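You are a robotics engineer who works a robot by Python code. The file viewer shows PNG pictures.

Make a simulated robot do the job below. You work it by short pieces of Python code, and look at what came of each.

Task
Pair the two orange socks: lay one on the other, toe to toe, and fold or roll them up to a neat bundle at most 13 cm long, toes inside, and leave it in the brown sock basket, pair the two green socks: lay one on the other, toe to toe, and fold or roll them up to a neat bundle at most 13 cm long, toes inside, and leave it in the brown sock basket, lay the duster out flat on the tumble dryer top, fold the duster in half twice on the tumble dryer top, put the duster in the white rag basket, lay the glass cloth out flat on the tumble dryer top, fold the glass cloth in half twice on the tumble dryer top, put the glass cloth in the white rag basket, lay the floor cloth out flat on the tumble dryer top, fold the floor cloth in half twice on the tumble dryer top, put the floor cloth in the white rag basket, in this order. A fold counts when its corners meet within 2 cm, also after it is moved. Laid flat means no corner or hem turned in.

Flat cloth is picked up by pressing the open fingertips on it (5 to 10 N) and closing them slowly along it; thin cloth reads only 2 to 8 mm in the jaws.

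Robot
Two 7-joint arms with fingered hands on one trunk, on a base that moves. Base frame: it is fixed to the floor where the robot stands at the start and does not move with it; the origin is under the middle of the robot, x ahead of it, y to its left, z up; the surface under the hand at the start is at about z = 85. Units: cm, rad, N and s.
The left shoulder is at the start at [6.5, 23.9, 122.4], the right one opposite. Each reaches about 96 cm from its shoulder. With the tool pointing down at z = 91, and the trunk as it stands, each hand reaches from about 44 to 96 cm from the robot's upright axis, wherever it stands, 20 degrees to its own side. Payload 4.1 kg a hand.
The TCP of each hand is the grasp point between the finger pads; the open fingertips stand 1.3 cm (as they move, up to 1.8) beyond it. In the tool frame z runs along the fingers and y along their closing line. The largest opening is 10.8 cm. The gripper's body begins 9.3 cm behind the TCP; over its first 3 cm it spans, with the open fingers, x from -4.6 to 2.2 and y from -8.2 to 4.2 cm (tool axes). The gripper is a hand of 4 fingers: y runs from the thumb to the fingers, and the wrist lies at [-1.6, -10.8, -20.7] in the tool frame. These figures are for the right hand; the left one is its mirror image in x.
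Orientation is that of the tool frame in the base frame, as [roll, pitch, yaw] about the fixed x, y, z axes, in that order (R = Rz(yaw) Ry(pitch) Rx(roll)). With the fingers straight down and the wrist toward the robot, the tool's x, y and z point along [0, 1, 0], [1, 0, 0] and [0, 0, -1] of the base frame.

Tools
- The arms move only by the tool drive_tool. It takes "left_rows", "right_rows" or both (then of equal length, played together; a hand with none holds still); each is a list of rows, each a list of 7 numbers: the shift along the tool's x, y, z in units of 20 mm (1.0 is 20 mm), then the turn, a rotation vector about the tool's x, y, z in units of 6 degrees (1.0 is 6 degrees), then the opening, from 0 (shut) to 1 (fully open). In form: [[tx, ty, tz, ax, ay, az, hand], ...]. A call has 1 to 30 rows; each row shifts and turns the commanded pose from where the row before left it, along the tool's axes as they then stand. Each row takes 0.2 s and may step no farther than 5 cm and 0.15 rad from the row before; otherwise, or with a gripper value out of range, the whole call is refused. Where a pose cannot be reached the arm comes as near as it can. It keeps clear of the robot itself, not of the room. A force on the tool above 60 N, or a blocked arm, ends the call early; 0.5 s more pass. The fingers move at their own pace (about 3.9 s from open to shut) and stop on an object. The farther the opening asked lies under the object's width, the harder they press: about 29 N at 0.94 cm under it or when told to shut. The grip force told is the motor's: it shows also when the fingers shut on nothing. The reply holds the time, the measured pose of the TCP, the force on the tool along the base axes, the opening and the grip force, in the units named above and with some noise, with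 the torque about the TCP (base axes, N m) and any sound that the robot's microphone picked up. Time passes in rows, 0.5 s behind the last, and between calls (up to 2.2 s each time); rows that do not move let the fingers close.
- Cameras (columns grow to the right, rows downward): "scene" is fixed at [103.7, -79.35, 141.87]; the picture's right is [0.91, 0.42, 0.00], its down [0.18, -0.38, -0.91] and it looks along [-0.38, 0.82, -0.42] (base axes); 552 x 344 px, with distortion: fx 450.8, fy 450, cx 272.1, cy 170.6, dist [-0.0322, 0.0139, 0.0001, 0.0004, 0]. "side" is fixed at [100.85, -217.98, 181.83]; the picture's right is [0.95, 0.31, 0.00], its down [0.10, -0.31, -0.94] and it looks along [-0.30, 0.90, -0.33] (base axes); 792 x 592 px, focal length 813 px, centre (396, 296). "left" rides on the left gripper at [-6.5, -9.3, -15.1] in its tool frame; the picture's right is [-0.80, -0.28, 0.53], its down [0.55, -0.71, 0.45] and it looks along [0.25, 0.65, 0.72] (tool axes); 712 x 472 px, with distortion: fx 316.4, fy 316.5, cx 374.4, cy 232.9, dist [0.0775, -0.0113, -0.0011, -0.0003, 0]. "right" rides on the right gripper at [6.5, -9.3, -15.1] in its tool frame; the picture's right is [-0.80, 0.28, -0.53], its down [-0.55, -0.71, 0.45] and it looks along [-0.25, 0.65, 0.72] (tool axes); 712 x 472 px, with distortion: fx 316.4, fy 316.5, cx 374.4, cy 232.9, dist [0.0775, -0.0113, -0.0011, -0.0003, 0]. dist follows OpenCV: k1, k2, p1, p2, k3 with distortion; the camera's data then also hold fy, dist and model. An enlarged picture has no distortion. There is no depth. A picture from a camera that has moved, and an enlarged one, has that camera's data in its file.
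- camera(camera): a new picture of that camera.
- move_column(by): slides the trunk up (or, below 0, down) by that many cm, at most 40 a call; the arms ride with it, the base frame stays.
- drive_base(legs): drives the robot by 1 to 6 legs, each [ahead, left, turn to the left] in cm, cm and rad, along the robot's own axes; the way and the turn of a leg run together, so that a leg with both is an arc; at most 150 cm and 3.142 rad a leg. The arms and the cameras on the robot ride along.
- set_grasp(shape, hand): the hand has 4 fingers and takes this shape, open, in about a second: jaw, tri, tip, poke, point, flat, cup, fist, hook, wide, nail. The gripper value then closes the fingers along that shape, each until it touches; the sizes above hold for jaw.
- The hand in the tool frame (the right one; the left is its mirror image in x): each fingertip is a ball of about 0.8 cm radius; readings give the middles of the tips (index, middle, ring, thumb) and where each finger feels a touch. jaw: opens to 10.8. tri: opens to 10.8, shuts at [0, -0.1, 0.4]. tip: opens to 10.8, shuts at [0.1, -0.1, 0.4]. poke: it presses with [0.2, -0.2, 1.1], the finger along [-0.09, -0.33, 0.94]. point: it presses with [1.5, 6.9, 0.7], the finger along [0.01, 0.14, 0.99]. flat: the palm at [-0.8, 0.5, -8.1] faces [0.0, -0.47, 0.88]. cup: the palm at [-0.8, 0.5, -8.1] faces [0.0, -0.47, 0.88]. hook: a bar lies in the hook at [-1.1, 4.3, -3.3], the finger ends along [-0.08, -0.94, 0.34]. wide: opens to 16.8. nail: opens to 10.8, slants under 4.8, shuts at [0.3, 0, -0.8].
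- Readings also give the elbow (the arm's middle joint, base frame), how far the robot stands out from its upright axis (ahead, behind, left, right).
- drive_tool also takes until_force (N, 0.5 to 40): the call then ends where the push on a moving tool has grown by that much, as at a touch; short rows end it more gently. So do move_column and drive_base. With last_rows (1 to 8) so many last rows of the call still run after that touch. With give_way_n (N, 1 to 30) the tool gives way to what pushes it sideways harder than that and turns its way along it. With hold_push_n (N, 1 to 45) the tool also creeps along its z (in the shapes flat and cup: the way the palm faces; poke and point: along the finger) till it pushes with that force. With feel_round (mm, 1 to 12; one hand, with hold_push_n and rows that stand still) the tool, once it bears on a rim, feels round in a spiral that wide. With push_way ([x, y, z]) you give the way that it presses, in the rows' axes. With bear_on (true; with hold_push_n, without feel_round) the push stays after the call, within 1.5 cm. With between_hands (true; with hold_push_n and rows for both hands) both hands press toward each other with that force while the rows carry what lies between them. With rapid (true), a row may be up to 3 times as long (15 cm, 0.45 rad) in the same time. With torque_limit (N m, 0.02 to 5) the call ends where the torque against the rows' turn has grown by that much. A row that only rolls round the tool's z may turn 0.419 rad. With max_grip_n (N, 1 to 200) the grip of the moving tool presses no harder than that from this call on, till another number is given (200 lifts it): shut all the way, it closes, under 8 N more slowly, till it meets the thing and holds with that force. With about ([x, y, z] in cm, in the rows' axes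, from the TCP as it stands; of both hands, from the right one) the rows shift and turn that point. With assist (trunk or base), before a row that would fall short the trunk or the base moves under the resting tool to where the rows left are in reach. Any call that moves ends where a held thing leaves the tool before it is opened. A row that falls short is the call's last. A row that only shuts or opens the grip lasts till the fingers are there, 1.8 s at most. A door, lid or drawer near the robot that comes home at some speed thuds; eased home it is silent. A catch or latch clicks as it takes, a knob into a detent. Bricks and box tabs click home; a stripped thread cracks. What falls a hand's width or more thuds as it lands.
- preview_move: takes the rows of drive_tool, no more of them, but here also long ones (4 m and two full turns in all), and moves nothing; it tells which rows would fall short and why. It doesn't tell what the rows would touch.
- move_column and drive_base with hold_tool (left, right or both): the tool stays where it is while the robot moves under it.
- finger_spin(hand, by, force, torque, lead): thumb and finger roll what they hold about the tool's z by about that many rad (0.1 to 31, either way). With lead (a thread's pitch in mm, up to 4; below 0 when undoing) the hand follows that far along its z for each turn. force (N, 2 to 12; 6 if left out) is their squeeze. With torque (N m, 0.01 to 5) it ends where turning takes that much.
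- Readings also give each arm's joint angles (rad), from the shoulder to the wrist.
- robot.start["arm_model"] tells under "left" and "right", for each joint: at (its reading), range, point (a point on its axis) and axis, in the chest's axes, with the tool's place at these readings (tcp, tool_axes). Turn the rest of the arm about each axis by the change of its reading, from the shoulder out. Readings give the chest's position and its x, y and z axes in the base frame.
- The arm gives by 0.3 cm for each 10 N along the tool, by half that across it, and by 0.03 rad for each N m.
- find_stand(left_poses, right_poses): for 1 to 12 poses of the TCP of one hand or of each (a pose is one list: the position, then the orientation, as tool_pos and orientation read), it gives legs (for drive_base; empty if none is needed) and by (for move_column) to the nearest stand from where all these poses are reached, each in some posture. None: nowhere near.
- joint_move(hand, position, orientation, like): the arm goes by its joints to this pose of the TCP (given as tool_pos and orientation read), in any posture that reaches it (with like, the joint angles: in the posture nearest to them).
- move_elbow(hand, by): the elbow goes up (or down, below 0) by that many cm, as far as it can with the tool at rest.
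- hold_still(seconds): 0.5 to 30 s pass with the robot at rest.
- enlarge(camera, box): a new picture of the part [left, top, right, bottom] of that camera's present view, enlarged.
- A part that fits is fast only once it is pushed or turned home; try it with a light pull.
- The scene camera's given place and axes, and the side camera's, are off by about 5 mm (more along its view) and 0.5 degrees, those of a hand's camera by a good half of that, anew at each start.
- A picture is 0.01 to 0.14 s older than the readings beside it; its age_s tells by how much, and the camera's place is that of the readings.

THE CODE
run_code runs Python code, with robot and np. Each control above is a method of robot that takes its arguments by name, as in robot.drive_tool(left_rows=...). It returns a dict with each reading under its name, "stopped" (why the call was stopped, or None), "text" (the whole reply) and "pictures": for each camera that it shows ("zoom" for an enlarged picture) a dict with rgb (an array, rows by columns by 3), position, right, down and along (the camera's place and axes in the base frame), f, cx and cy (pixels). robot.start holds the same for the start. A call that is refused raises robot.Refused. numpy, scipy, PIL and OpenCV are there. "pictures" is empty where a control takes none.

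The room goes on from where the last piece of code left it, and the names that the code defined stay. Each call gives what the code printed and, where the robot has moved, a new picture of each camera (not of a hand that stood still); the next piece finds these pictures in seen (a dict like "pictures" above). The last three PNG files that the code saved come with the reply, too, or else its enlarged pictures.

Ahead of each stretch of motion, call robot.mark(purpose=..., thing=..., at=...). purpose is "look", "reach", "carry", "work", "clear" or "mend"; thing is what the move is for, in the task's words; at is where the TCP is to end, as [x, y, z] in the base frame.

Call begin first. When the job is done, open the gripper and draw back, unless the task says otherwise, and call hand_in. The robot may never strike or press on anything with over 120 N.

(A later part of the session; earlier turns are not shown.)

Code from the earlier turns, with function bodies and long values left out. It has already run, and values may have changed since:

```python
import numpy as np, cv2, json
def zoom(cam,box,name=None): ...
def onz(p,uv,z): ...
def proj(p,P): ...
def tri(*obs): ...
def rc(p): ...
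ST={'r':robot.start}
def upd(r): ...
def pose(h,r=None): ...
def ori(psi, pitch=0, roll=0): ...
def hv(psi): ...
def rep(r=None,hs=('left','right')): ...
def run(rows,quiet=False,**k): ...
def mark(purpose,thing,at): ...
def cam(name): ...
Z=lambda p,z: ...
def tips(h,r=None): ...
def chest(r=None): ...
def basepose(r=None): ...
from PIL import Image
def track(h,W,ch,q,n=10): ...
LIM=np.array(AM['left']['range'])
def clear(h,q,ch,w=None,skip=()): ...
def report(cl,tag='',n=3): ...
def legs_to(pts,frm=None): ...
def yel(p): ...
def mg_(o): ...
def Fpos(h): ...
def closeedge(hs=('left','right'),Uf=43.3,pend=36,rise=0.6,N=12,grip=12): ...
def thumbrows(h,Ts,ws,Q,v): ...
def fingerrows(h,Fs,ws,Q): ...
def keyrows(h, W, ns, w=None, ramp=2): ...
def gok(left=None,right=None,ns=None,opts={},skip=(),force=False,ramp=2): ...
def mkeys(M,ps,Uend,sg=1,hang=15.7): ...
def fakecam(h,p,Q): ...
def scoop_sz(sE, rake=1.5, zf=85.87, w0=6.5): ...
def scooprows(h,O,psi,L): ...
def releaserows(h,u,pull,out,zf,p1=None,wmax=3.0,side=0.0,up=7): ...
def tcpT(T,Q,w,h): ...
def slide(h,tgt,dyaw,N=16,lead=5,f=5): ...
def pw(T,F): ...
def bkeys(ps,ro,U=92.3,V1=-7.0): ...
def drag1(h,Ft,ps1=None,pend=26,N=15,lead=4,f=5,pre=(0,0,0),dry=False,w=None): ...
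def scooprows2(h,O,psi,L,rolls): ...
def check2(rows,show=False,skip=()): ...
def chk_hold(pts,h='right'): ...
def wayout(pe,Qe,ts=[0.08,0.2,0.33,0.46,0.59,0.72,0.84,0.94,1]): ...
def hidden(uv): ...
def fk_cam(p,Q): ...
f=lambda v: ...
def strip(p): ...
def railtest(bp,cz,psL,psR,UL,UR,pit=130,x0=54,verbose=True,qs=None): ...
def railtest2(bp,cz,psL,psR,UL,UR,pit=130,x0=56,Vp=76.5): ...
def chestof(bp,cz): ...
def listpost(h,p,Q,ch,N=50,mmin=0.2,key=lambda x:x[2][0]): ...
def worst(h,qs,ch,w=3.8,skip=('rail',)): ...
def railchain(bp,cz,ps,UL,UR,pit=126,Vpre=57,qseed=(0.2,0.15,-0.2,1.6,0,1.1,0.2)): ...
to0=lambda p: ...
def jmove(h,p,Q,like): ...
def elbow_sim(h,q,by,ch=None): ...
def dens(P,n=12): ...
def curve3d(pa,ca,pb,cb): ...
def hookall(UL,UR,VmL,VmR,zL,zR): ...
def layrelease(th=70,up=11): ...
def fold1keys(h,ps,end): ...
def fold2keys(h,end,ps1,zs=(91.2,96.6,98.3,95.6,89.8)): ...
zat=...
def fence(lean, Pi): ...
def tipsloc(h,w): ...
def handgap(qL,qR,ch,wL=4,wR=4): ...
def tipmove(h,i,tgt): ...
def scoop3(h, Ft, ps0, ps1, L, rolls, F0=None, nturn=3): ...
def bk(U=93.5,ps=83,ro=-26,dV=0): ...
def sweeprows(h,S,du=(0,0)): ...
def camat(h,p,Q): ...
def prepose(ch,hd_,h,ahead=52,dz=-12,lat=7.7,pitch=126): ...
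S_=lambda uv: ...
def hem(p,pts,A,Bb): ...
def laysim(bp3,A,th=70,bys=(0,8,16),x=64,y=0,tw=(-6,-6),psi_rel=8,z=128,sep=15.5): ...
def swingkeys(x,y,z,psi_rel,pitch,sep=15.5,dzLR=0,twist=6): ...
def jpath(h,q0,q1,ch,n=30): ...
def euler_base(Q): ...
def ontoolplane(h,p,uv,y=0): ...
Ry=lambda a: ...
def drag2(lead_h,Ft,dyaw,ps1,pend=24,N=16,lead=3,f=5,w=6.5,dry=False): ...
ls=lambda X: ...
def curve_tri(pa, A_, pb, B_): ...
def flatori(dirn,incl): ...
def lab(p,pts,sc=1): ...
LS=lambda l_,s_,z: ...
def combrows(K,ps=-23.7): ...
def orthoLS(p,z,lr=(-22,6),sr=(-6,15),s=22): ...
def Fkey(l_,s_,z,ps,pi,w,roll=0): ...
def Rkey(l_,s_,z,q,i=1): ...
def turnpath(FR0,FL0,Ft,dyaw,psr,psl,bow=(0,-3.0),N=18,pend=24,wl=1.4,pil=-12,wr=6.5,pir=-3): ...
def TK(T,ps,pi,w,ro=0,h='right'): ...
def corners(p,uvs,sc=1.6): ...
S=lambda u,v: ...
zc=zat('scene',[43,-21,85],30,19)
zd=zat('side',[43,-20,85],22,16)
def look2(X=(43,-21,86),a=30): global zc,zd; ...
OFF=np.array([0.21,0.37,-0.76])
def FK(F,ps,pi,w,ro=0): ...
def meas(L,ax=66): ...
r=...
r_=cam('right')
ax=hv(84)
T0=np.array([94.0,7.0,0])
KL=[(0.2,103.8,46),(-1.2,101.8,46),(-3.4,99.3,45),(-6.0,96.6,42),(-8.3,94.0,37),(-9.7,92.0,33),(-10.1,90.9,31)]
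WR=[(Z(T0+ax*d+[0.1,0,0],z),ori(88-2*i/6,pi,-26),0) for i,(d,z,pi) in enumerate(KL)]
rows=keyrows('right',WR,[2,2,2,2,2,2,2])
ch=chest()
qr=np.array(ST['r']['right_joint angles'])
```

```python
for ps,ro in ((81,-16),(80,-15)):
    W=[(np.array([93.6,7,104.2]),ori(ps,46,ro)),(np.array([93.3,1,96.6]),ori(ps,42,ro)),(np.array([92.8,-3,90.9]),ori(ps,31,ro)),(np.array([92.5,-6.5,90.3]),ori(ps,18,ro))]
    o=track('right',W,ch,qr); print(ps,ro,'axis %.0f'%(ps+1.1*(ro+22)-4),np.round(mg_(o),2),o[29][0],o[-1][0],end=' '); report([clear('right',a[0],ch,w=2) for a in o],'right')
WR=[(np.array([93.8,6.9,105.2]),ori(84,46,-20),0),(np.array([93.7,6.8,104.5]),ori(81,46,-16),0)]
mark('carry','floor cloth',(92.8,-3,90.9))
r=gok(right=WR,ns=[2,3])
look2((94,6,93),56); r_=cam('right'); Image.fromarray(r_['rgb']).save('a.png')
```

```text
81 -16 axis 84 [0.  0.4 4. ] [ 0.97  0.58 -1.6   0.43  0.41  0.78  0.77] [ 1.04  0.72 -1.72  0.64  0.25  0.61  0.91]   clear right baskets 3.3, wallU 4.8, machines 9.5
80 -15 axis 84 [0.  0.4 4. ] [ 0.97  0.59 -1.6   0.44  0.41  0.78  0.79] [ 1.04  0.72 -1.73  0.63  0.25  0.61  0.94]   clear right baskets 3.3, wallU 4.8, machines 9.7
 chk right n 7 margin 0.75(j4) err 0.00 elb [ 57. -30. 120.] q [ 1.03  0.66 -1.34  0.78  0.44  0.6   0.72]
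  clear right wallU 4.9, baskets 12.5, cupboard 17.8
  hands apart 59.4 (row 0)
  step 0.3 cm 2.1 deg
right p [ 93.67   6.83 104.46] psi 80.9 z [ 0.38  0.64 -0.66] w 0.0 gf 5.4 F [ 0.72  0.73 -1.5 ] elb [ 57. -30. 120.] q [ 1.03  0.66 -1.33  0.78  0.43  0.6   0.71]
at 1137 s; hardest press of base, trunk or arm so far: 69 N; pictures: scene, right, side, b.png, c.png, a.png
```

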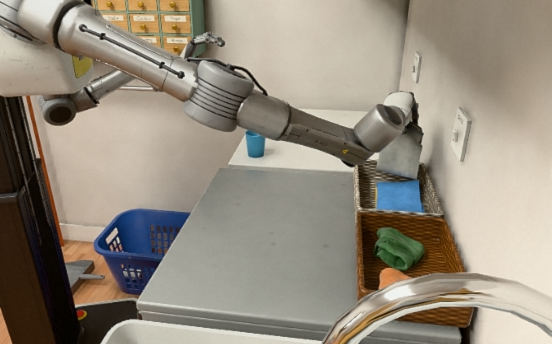

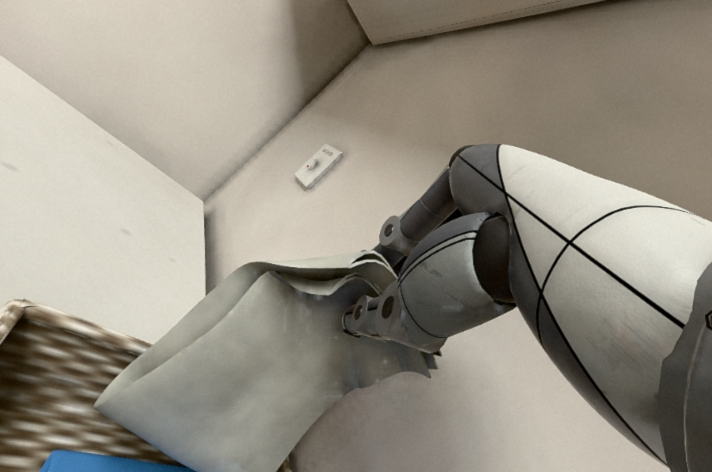

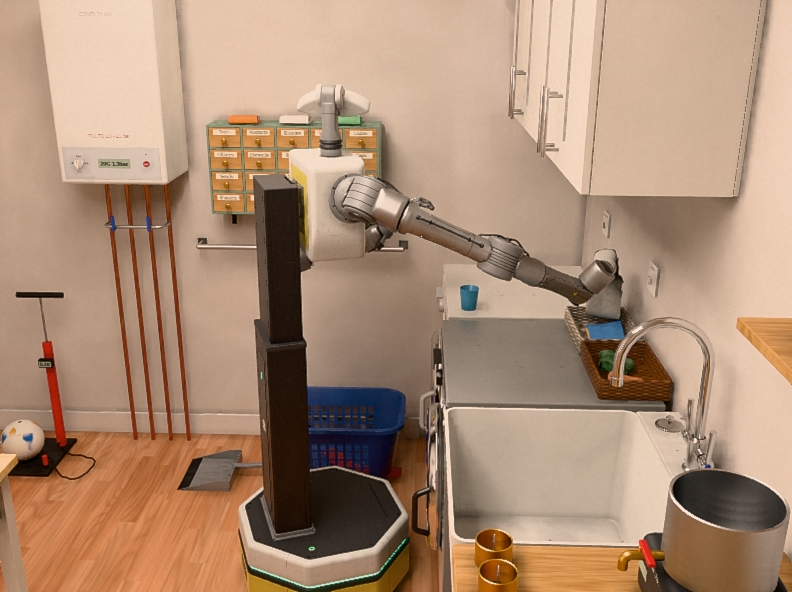

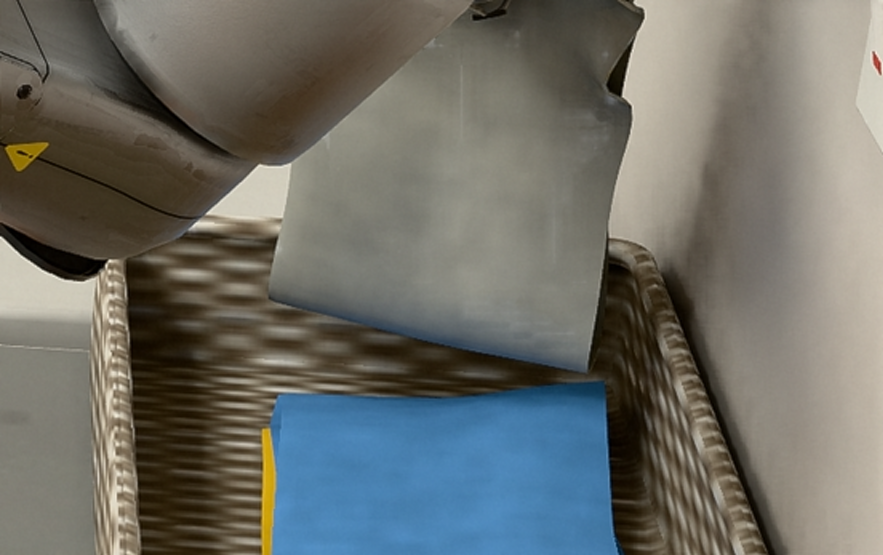

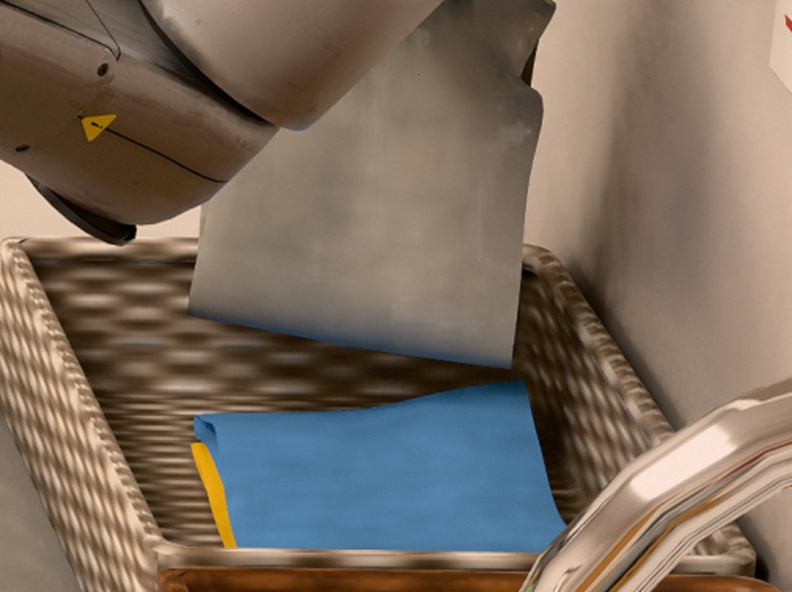

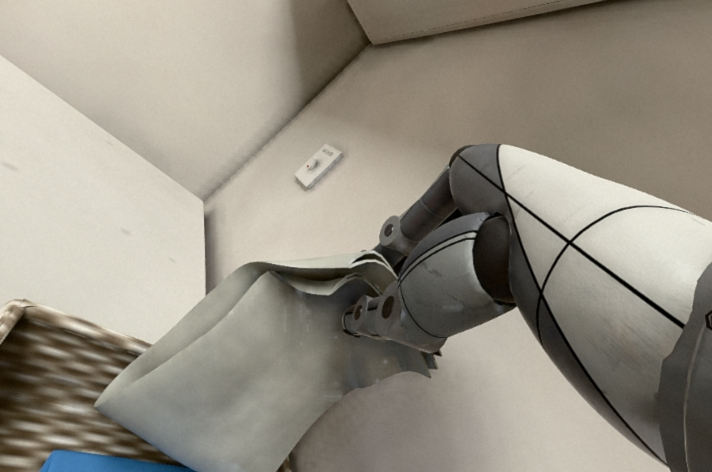

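```python
print(tri((r_,(94,405)),(zc,S(269,298))))
KL=[(93.8,6.3,102.6,46),(93.8,4.6,100.0,45),(93.7,2.0,97.1,42),(93.5,-0.7,94.3,38)]
WR=[(np.array(k[:3]),ori(81,k[3],-17),0) for k in KL]
r=gok(right=WR,ns=[2,2,3,3])
look2((94,3,90),56); r_=cam('right'); Image.fromarray(r_['rgb']).save('a.png')
```

```text
(array([88.85, 11.61, 89.31]), [0.19, 0.19])
 chk right n 12 margin 0.51(j4) err 0.00 elb [ 55. -30. 117.] q [ 0.96  0.62 -1.46  0.55  0.43  0.75  0.7 ]
  clear right baskets 4.9, wallU 5.0, machines 11.1
  hands apart 58.3 (row 5)
  step 1.6 cm 1.3 deg
right p [93.51 -0.69 94.27] psi 80.9 z [ 0.38  0.53 -0.76] w 0.0 gf 5.5 F [ 0.79 -0.53 -1.5 ] elb [ 55. -29. 117.] q [ 0.96  0.62 -1.46  0.55  0.41  0.74  0.71]
at 1140 s; hardest press of base, trunk or arm so far: 69 N; pictures: scene, right, side, b.png, c.png, a.png
```

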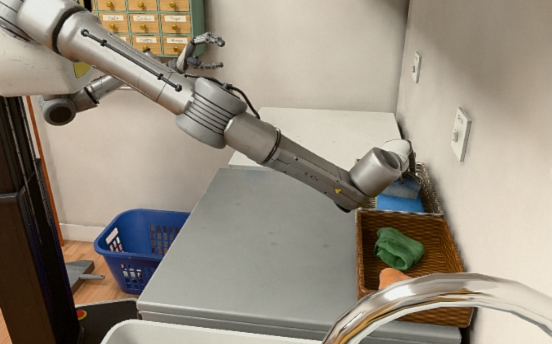

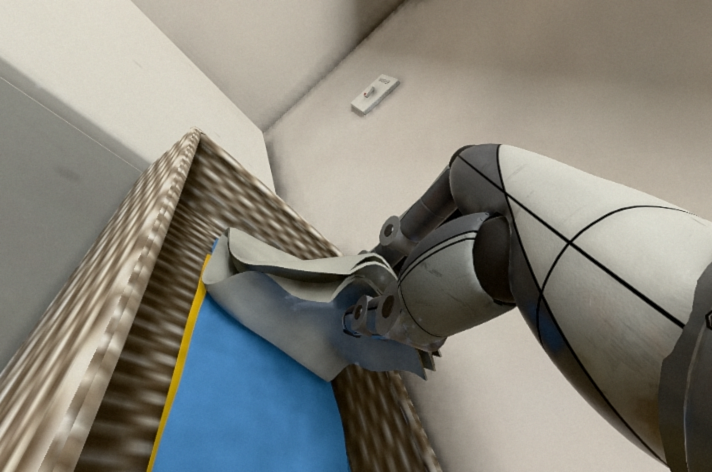

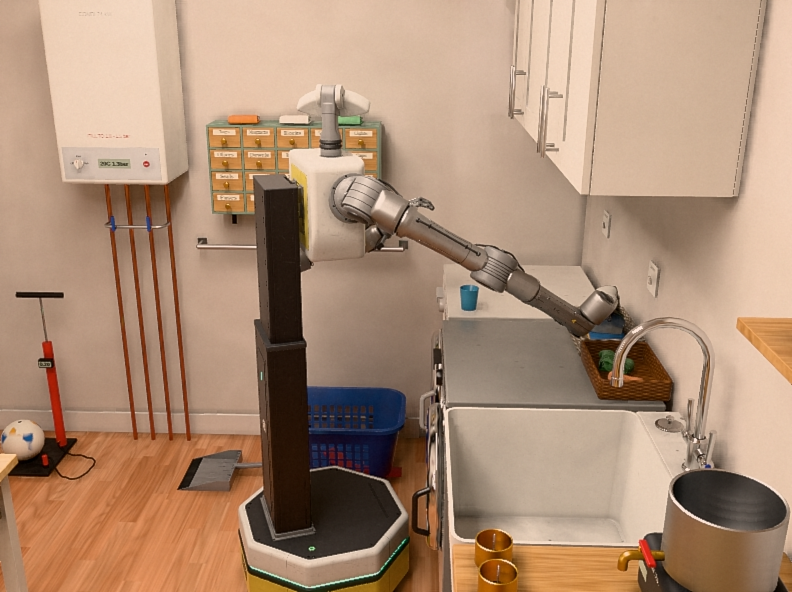

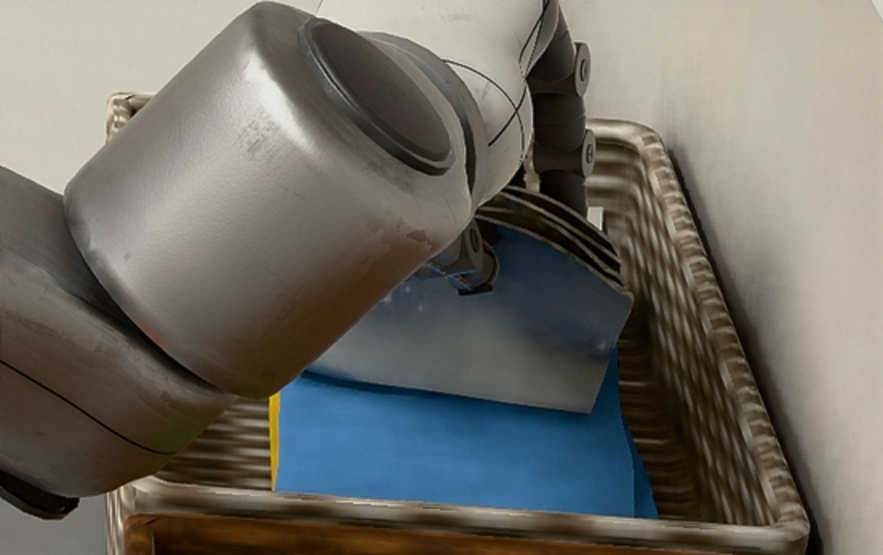

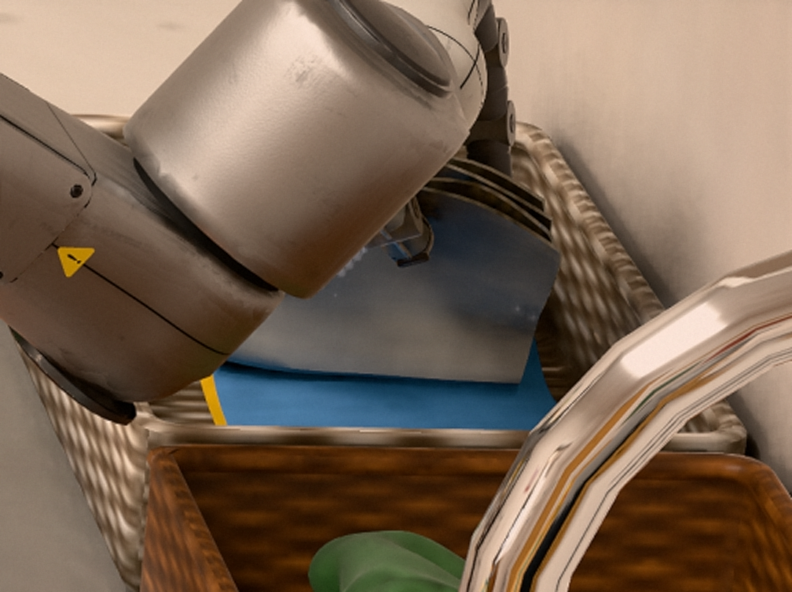

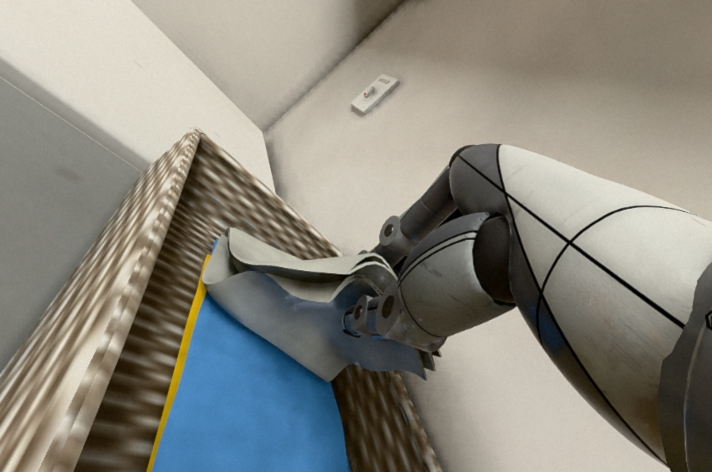

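```python
za=rc(zoom('right',[185,210,455,400])); Image.fromarray(za['rgb']).save('a.png')
print('free bend',tri((r_,(332,380)),(zc,S(591,413))))
for z in (87,87.5,88,88.5): print(z,'kink',onz(r_,(229,229),z),'bend crease',onz(r_,(203,280),z))
print('L1 corner',tri((r_,(426,380)),(zc,S(632,298))))
```

```text
free bend (array([98.73,  0.69, 87.02]), [0.16, 0.16])
87 kink [89.26 12.04 87.  ] bend crease [87.84  3.94 87.  ]
87.5 kink [88.88 10.92 87.5 ] bend crease [87.53  3.17 87.5 ]
88 kink [88.5  9.8 88. ] bend crease [87.21  2.4  88.  ]
88.5 kink [88.13  8.68 88.5 ] bend crease [86.9   1.63 88.5 ]
L1 corner (array([98.51, -3.81, 93.39]), [0.14, 0.14])
at 1140 s; hardest press of base, trunk or arm so far: 69 N; pictures: a.png
```

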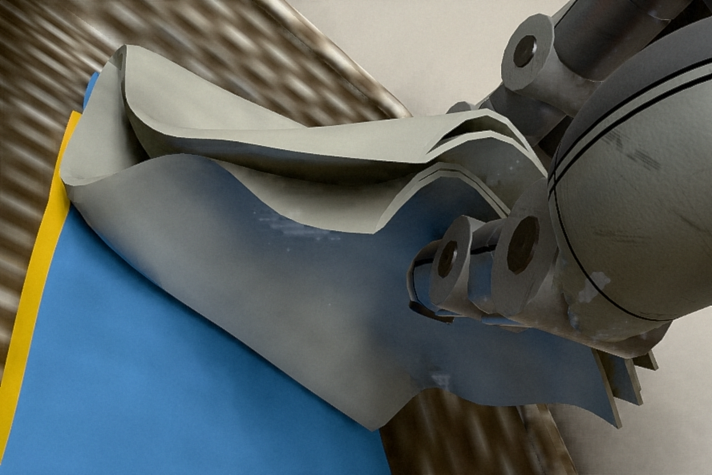

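```python
KL=[(93.4,-2.4,92.9,35),(93.3,-3.5,91.7,32.5),(93.25,-3.95,90.85,31)]
WR=[(np.array(k[:3]),ori(81,k[3],-17),0) for k in KL]
r=gok(right=WR,ns=[2,2,2])
za=rc(zoom('right',[185,150,485,400])); Image.fromarray(za['rgb']).save('a.png'); r_=cam('right'); print(tips('right'))
p,Q=pose('right'); F=p+0.8*Q[:,1]+0.4*Q[:,2]; print(F)
SS=[(0,0,31,1.3,-17),(0,0,30,1.8,-17),(0,0,28.5,2.35,-17),(0,0,26.5,2.9,-17),(0,0,24.5,3.45,-17),(-0.1,0,22,4.0,-17),(-0.3,0,19.5,4.55,-17),(-0.7,0,17,5.0,-17),(-1.1,0.1,15,5.0,-17),(-1.2,0.15,14.5,5.0,-17)]
def relrows(SS,F,ps=81):
    Qs=[ori(ps,s[2],s[4]) for s in SS]; Fs=[F+hv(ps)*s[0]+[0,0,s[1]] for s in SS]; rows,P=fingerrows('right',Fs,[s[3] for s in SS],Qs)
    for s,q,pp in zip(SS,Qs,P):
        T=tipsloc('right',s[3])@q.T+pp; J=np.array([[-0.4,-s[3]/2-1.75,-1.9],[-0.4,-s[3]/2-2.0,-5.45]])@q.T+pp; print(T[3].round(1),T[0].round(1),J.round(1).tolist())
    return rows,P
rows,P=relrows(SS,F); check2(rows); print(robot.preview_move(**rows)['text'][:60])
```

```text
chk right n 8 margin 0.44(j4) err 0.00 elb [ 55. -30. 116.] q [ 0.95  0.61 -1.55  0.47  0.38  0.76  0.75]
  clear right baskets 3.4, wallU 5.3, machines 9.5
  hands apart 58.3 (row 7)
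  step 1.1 cm 1.3 deg
right p [93.24 -3.99 90.96] psi 81.2 z [ 0.37  0.44 -0.82] w 0.0 gf 5.7 F [ 1.38 -0.28 -1.6 ] elb [ 55. -30. 116.] q [ 0.95  0.62 -1.53  0.48  0.37  0.76  0.74]
[[92.58 -3.23 90.45]
 [94.27 -3.69 91.02]
 [95.85 -4.64 91.73]
 [93.17 -5.07 89.79]]
[93.49 -3.14 91.05]
[93.1 -5.7 89.7] [92.7 -2.8 90.8] [[92.5, -7.5, 91.1], [91.2, -9.3, 93.8]]
[93.1 -6.2 89.5] [92.7 -2.8 90.8] [[92.4, -8.0, 90.9], [91.1, -9.7, 93.7]]
[93.  -6.7 89.3] [92.7 -2.9 90.8] [[92.4, -8.4, 90.7], [91.0, -10.1, 93.6]]
[93.  -7.3 89.2] [92.7 -2.9 90.8] [[92.3, -8.9, 90.7], [91.0, -10.5, 93.6]]
[92.9 -7.8 89.1] [92.7 -2.9 90.8] [[92.2, -9.4, 90.7], [90.9, -10.9, 93.7]]
[92.9 -8.5 89.1] [92.7 -3.  90.8] [[92.1, -10.0, 90.7], [90.8, -11.4, 93.8]]
[92.8 -9.3 89.2] [92.6 -3.2 90.8] [[92.0, -10.8, 90.9], [90.8, -12.0, 94.0]]
[ 92.7 -10.2  89.3] [92.6 -3.6 90.8] [[91.9, -11.6, 91.1], [90.6, -12.6, 94.2]]
[ 92.6 -10.7  89.7] [92.5 -4.  90.9] [[91.8, -12.0, 91.4], [90.6, -12.9, 94.6]]
[ 92.6 -10.8  89.8] [92.5 -4.1 90.9] [[91.8, -12.1, 91.6], [90.6, -13.0, 94.8]]
 chk right n 10 margin 0.44(j4) err 0.00 elb [ 57. -34. 122.] q [ 1.06  0.78 -1.73  0.72  0.18  0.54  0.96]
  clear right baskets 3.2, wallU 5.4, machines 9.2
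  hands apart 58.6 (row 0)
every row is in reach
right fingertips at the last pose, as
at 1143 s; hardest press of base, trunk or arm so far: 69 N; pictures: scene, right, side, a.png
```

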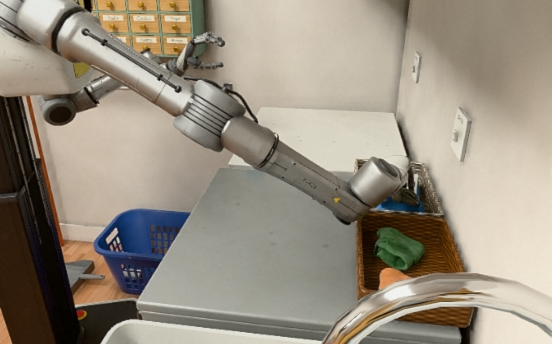

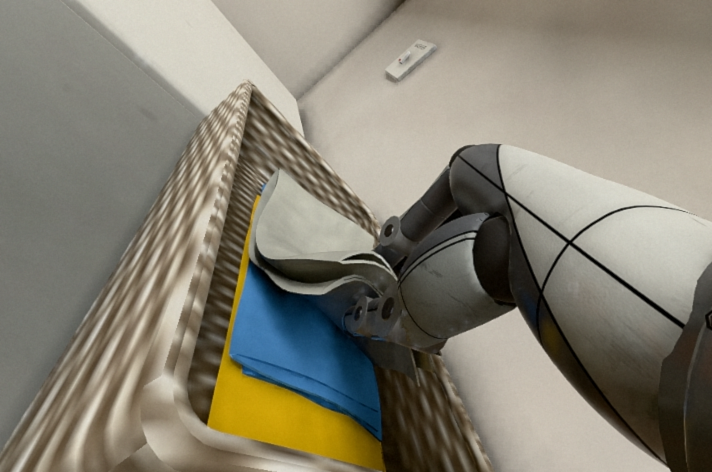

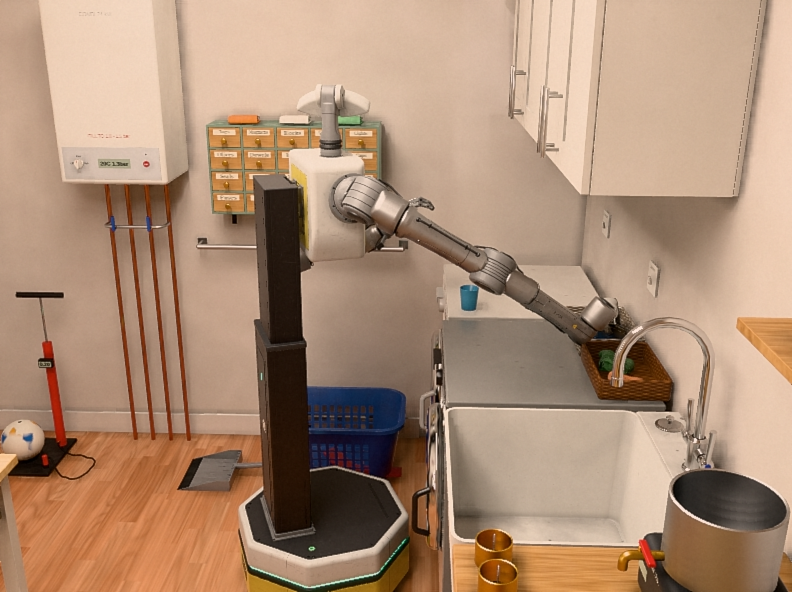

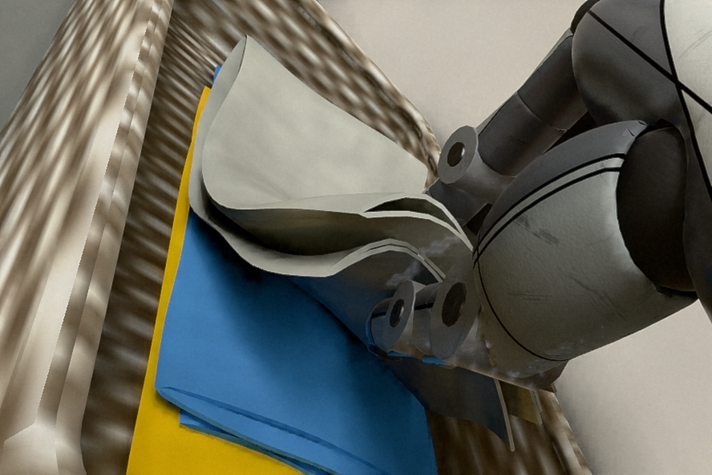

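```python
print([onz(r_,uv,91.2).round(1) for uv in ((205,428),(270,450),(335,471))])
SS=[(0,0,31,1.3,-17),(0,0,30,1.8,-17),(0,0,28.5,2.35,-17),(0,0,26.5,2.9,-17),(0,0,24,3.45,-17),(-0.05,0,21,4.0,-17),(-0.2,-0.05,18,4.55,-17),(-0.5,-0.1,15,4.9,-17),(-0.7,-0.1,13.5,5.0,-17),(-0.75,-0.1,13,5.0,-17)]
rows,P=relrows(SS,F); ok=check2(rows)
mark('clear','floor cloth',P[-1])
if ok: r=run(rows)
r_=cam('right'); za=rc(zoom('right',[200,130,500,400])); Image.fromarray(za['rgb']).save('a.png'); print(tips('right'))
zc=zat('scene',[94,-2,88],45,28); Image.fromarray(cv2.resize(zc['rgb'],None,fx=1.6,fy=1.6,interpolation=cv2.INTER_CUBIC)).save('b.png')
```

```text
[array([ 84.1, -13.2,  91.2]), array([ 85.7, -13.3,  91.2]), array([ 87.7, -13.4,  91.2])]
[93.1 -5.7 89.7] [92.7 -2.8 90.8] [[92.5, -7.5, 91.1], [91.2, -9.3, 93.8]]
[93.1 -6.2 89.5] [92.7 -2.8 90.8] [[92.4, -8.0, 90.9], [91.1, -9.7, 93.7]]
[93.  -6.7 89.3] [92.7 -2.9 90.8] [[92.4, -8.4, 90.7], [91.0, -10.1, 93.6]]
[93.  -7.3 89.2] [92.7 -2.9 90.8] [[92.3, -8.9, 90.7], [91.0, -10.5, 93.6]]
[92.9 -7.8 89.2] [92.7 -2.9 90.8] [[92.2, -9.4, 90.7], [90.9, -10.9, 93.7]]
[92.9 -8.5 89.2] [92.7 -2.9 90.8] [[92.1, -10.0, 90.9], [90.9, -11.3, 93.9]]
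[92.8 -9.3 89.3] [92.7 -3.1 90.7] [[92.0, -10.7, 91.0], [90.8, -11.8, 94.2]]
[ 92.7 -10.   89.5] [92.6 -3.4 90.7] [[91.9, -11.3, 91.3], [90.7, -12.2, 94.5]]
[ 92.7 -10.3  89.6] [92.6 -3.6 90.7] [[91.9, -11.6, 91.4], [90.7, -12.4, 94.7]]
[ 92.6 -10.4  89.7] [92.6 -3.7 90.7] [[91.9, -11.6, 91.5], [90.7, -12.4, 94.8]]
 chk right n 10 margin 0.44(j4) err 0.00 elb [ 57. -33. 122.] q [ 1.08  0.76 -1.76  0.71  0.17  0.53  0.99]
  clear right baskets 3.2, wallU 5.4, machines 9.2
  hands apart 58.6 (row 0)
right p [92.76 -7.14 90.55] psi 80.8 z [ 0.32  0.16 -0.93] w 4.83 gf 0.0 F [ 0.31 -1.12 -3.6 ] elb [ 57. -33. 122.] q [ 1.08  0.76 -1.76  0.7   0.15  0.54  1.  ]
[[ 92.54  -3.75  90.61]
 [ 94.37  -4.21  91.18]
 [ 95.9   -4.52  92.09]
 [ 92.51 -10.33  89.61]]
at 1146 s; hardest press of base, trunk or arm so far: 69 N; pictures: scene, right, side, a.png, b.png
```

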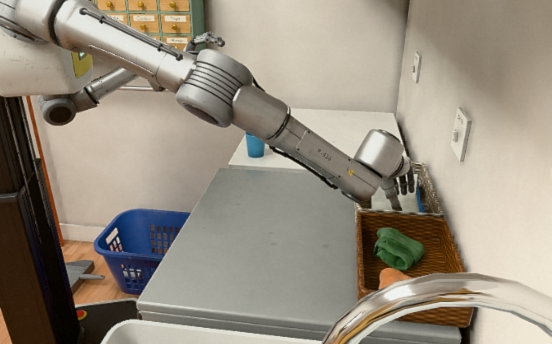

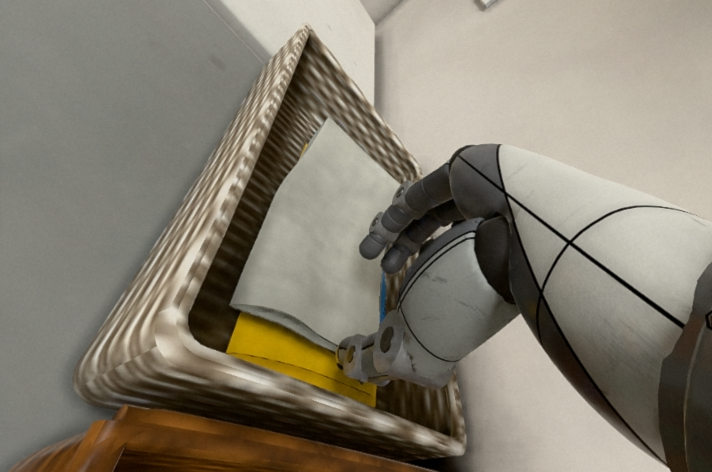

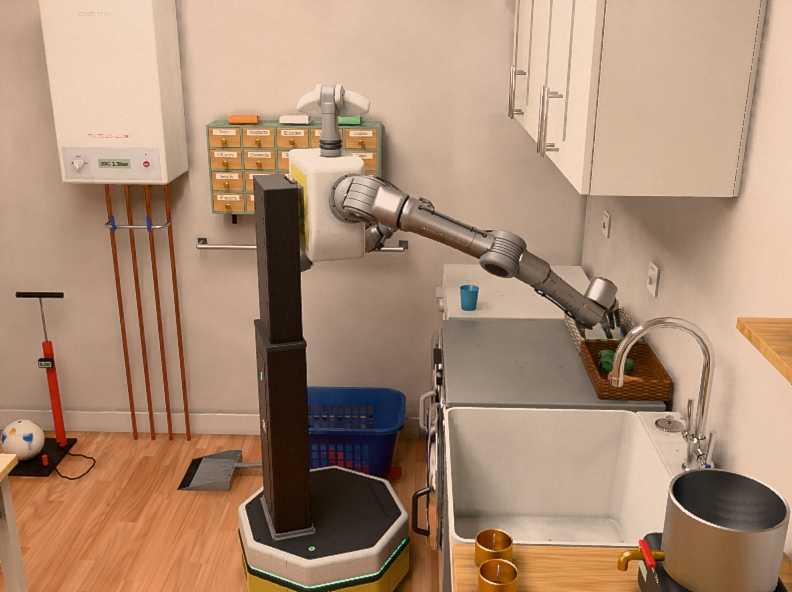

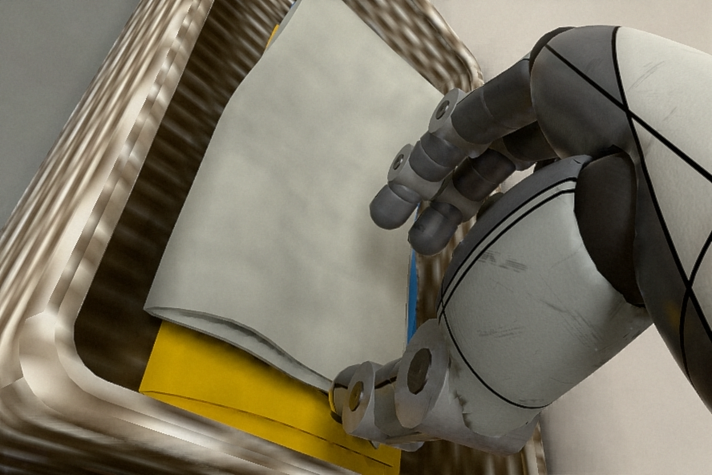

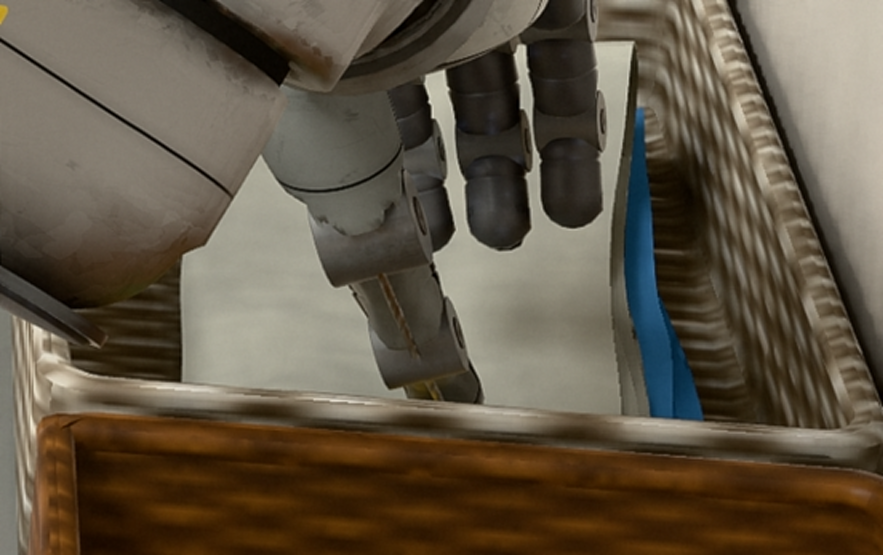

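```python
WR=[(np.array([92.7,-7.0,93.8]),ori(80,13,-17),5.0),(np.array([92,-8.2,97.2]),ori(66,11,-17),5.6),(np.array([89.5,-12,99.]),ori(30,8,-18),6.5)]
mark('clear','floor cloth',WR[-1][0])
r=gok(right=WR,ns=[3,3,6])
V1=cam('right'); uv=proj(V1,[[97.8,-8.8,87.3],[86.7,-7.7,87.2]]); print(uv)
A1=rc(zoom('right',[int(uv[0][0]-42),int(uv[0][1]-30),int(uv[0][0]+42),int(uv[0][1]+30)])); B1=rc(zoom('right',[int(uv[1][0]-54),int(uv[1][1]-36),int(uv[1][0]+54),int(uv[1][1]+36)]))
Image.fromarray(A1['rgb']).save('a.png'); Image.fromarray(B1['rgb']).save('b.png')
```

```text
chk right n 14 margin 0.49(j3) err 0.00 elb [ 58. -37. 137.] q [ 1.44  1.01 -2.08  1.55  0.38 -0.64  1.59]
  clear right cupboard 2.5, baskets 5.0, wallU 5.5
  hands apart 55.9 (row 13)
  step 1.3 cm 6.0 deg
right p [ 89.41 -11.98  99.03] psi 30.1 z [ 0.27 -0.2  -0.94] w 6.38 gf 0.1 F [ 1.47 -0.31 -4.5 ] elb [ 58. -37. 136.] q [ 1.42  1.02 -2.04  1.55  0.39 -0.65  1.55]
[[305.29 262.6 ]
 [191.8  301.71]]
at 1150 s; hardest press of base, trunk or arm so far: 69 N; pictures: scene, right, side, a.png, b.png
```

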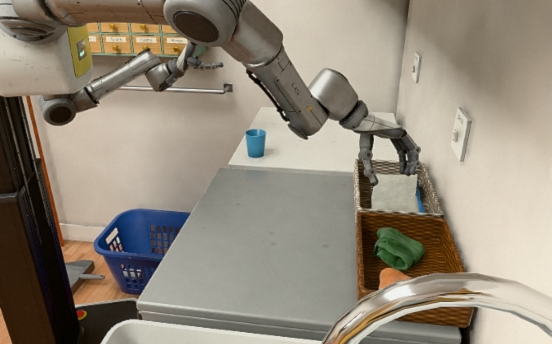

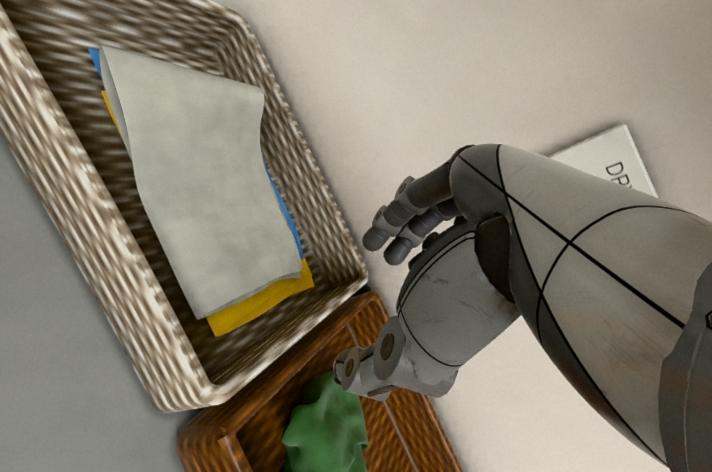

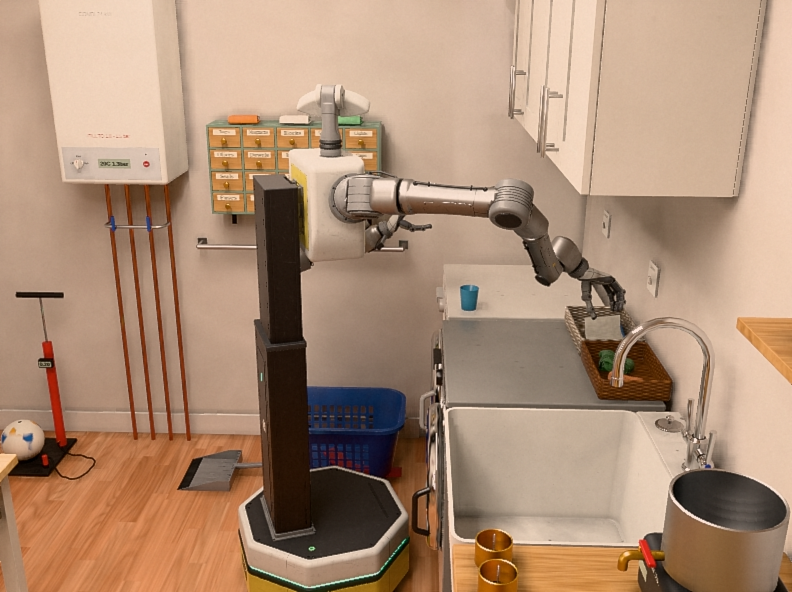

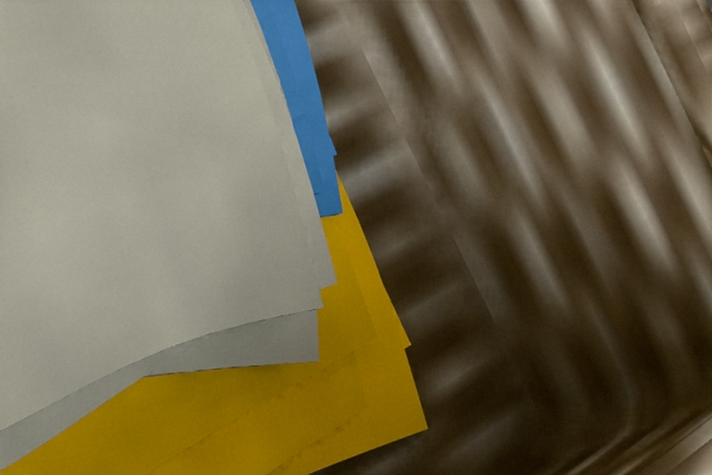

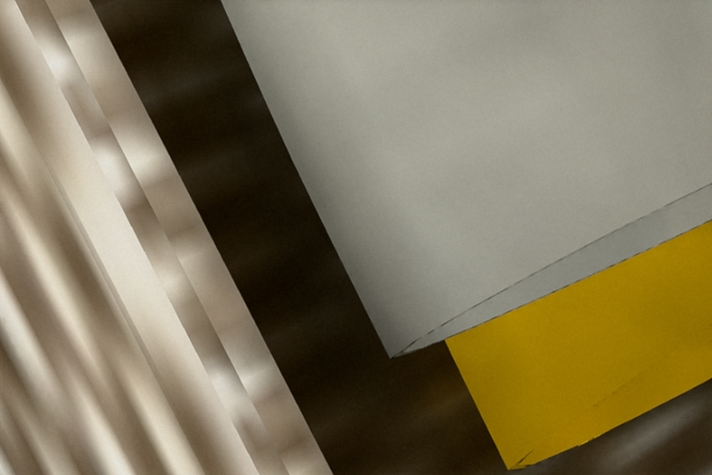

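```python
A1b=rc(zoom('right',[270,245,330,295]))
def enh(im):
    g=im.astype(np.float32); b=cv2.GaussianBlur(g,(0,0),1.0); s=cv2.GaussianBlur(g,(0,0),12); return np.clip(s*0.8+30+(b-s)*6,0,255).astype(np.uint8)
Image.fromarray(np.vstack([A1b['rgb'],enh(A1b['rgb'])])).save('a.png')
```

```text
at 1150 s; hardest press of base, trunk or arm so far: 69 N; pictures: a.png
```

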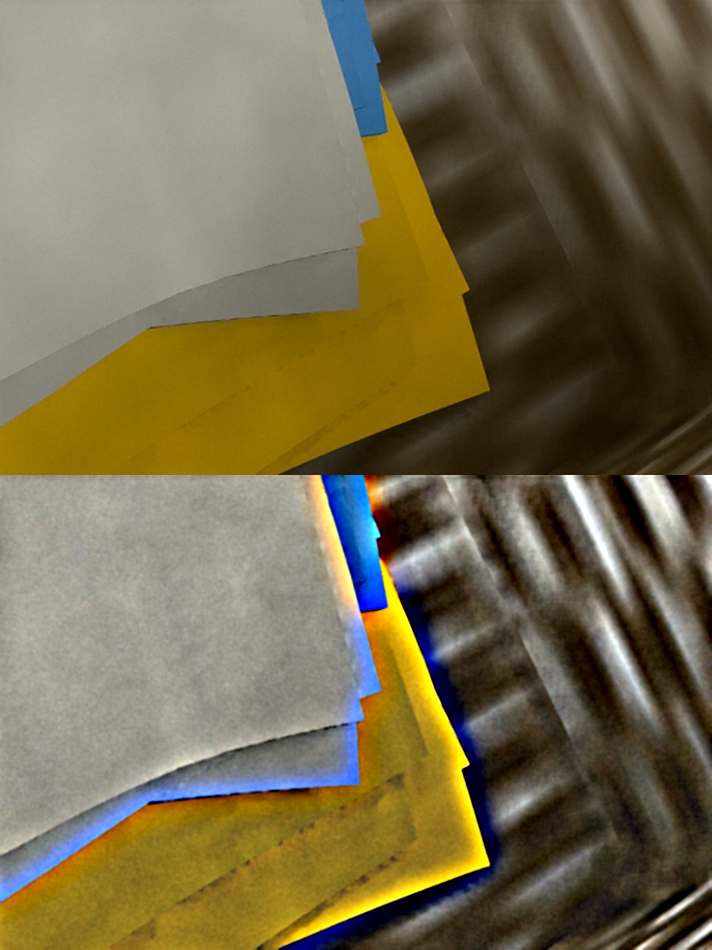

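```python
for n,uv in (('a',(381,214)),('b',(364,245)),('c',(359,309))): print(n,onz(A1b,uv,87.2))
WR=[(np.array([88,-15,100.3]),ori(42,10,-17),7.5),(np.array([88,-18.5,100.5]),ori(58,16,-16),8.5)]
mark('clear','floor cloth',WR[-1][0])
r=gok(right=WR,ns=[3,4])
V2=cam('right'); uv=proj(V2,[[97.6,-8.8,87.2],[86.7,-7.7,87.2]]); print(uv,V2['position'])
A2=rc(zoom('right',[int(uv[0][0]-36),int(uv[0][1]-24),int(uv[0][0]+36),int(uv[0][1]+24)])); B2=rc(zoom('right',[int(uv[1][0]-54),int(uv[1][1]-36),int(uv[1][0]+54),int(uv[1][1]+36)]))
Image.fromarray(np.vstack([A2['rgb'],enh(A2['rgb'])])).save('a.png'); Image.fromarray(np.vstack([B2['rgb'],enh(B2['rgb'])])).save('b.png')
```

```text
a [97.31 -9.13 87.2 ]
b [96.9  -9.33 87.2 ]
c [96.46 -9.88 87.2 ]
 chk right n 9 margin 0.53(j3) err 0.00 elb [ 52. -50. 131.] q [ 0.99  1.27 -1.53  1.44 -0.21  0.    1.47]
  clear right cupboard 3.0, wallU 5.8, baskets 13.6
  hands apart 56.3 (row 0)
  step 1.2 cm 4.3 deg
right p [ 88.07 -18.52 100.42] psi 57.8 z [ 0.38  0.07 -0.92] w 8.43 gf 0.1 F [ 2.2   0.43 -1.5 ] elb [ 52. -49. 131.] q [ 1.    1.27 -1.54  1.45 -0.17 -0.01  1.44]
[[305.   265.71]
 [208.7  235.71]] [ 72.52 -23.44 110.05]
at 1153 s; hardest press of base, trunk or arm so far: 69 N; pictures: scene, right, side, a.png, b.png
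```

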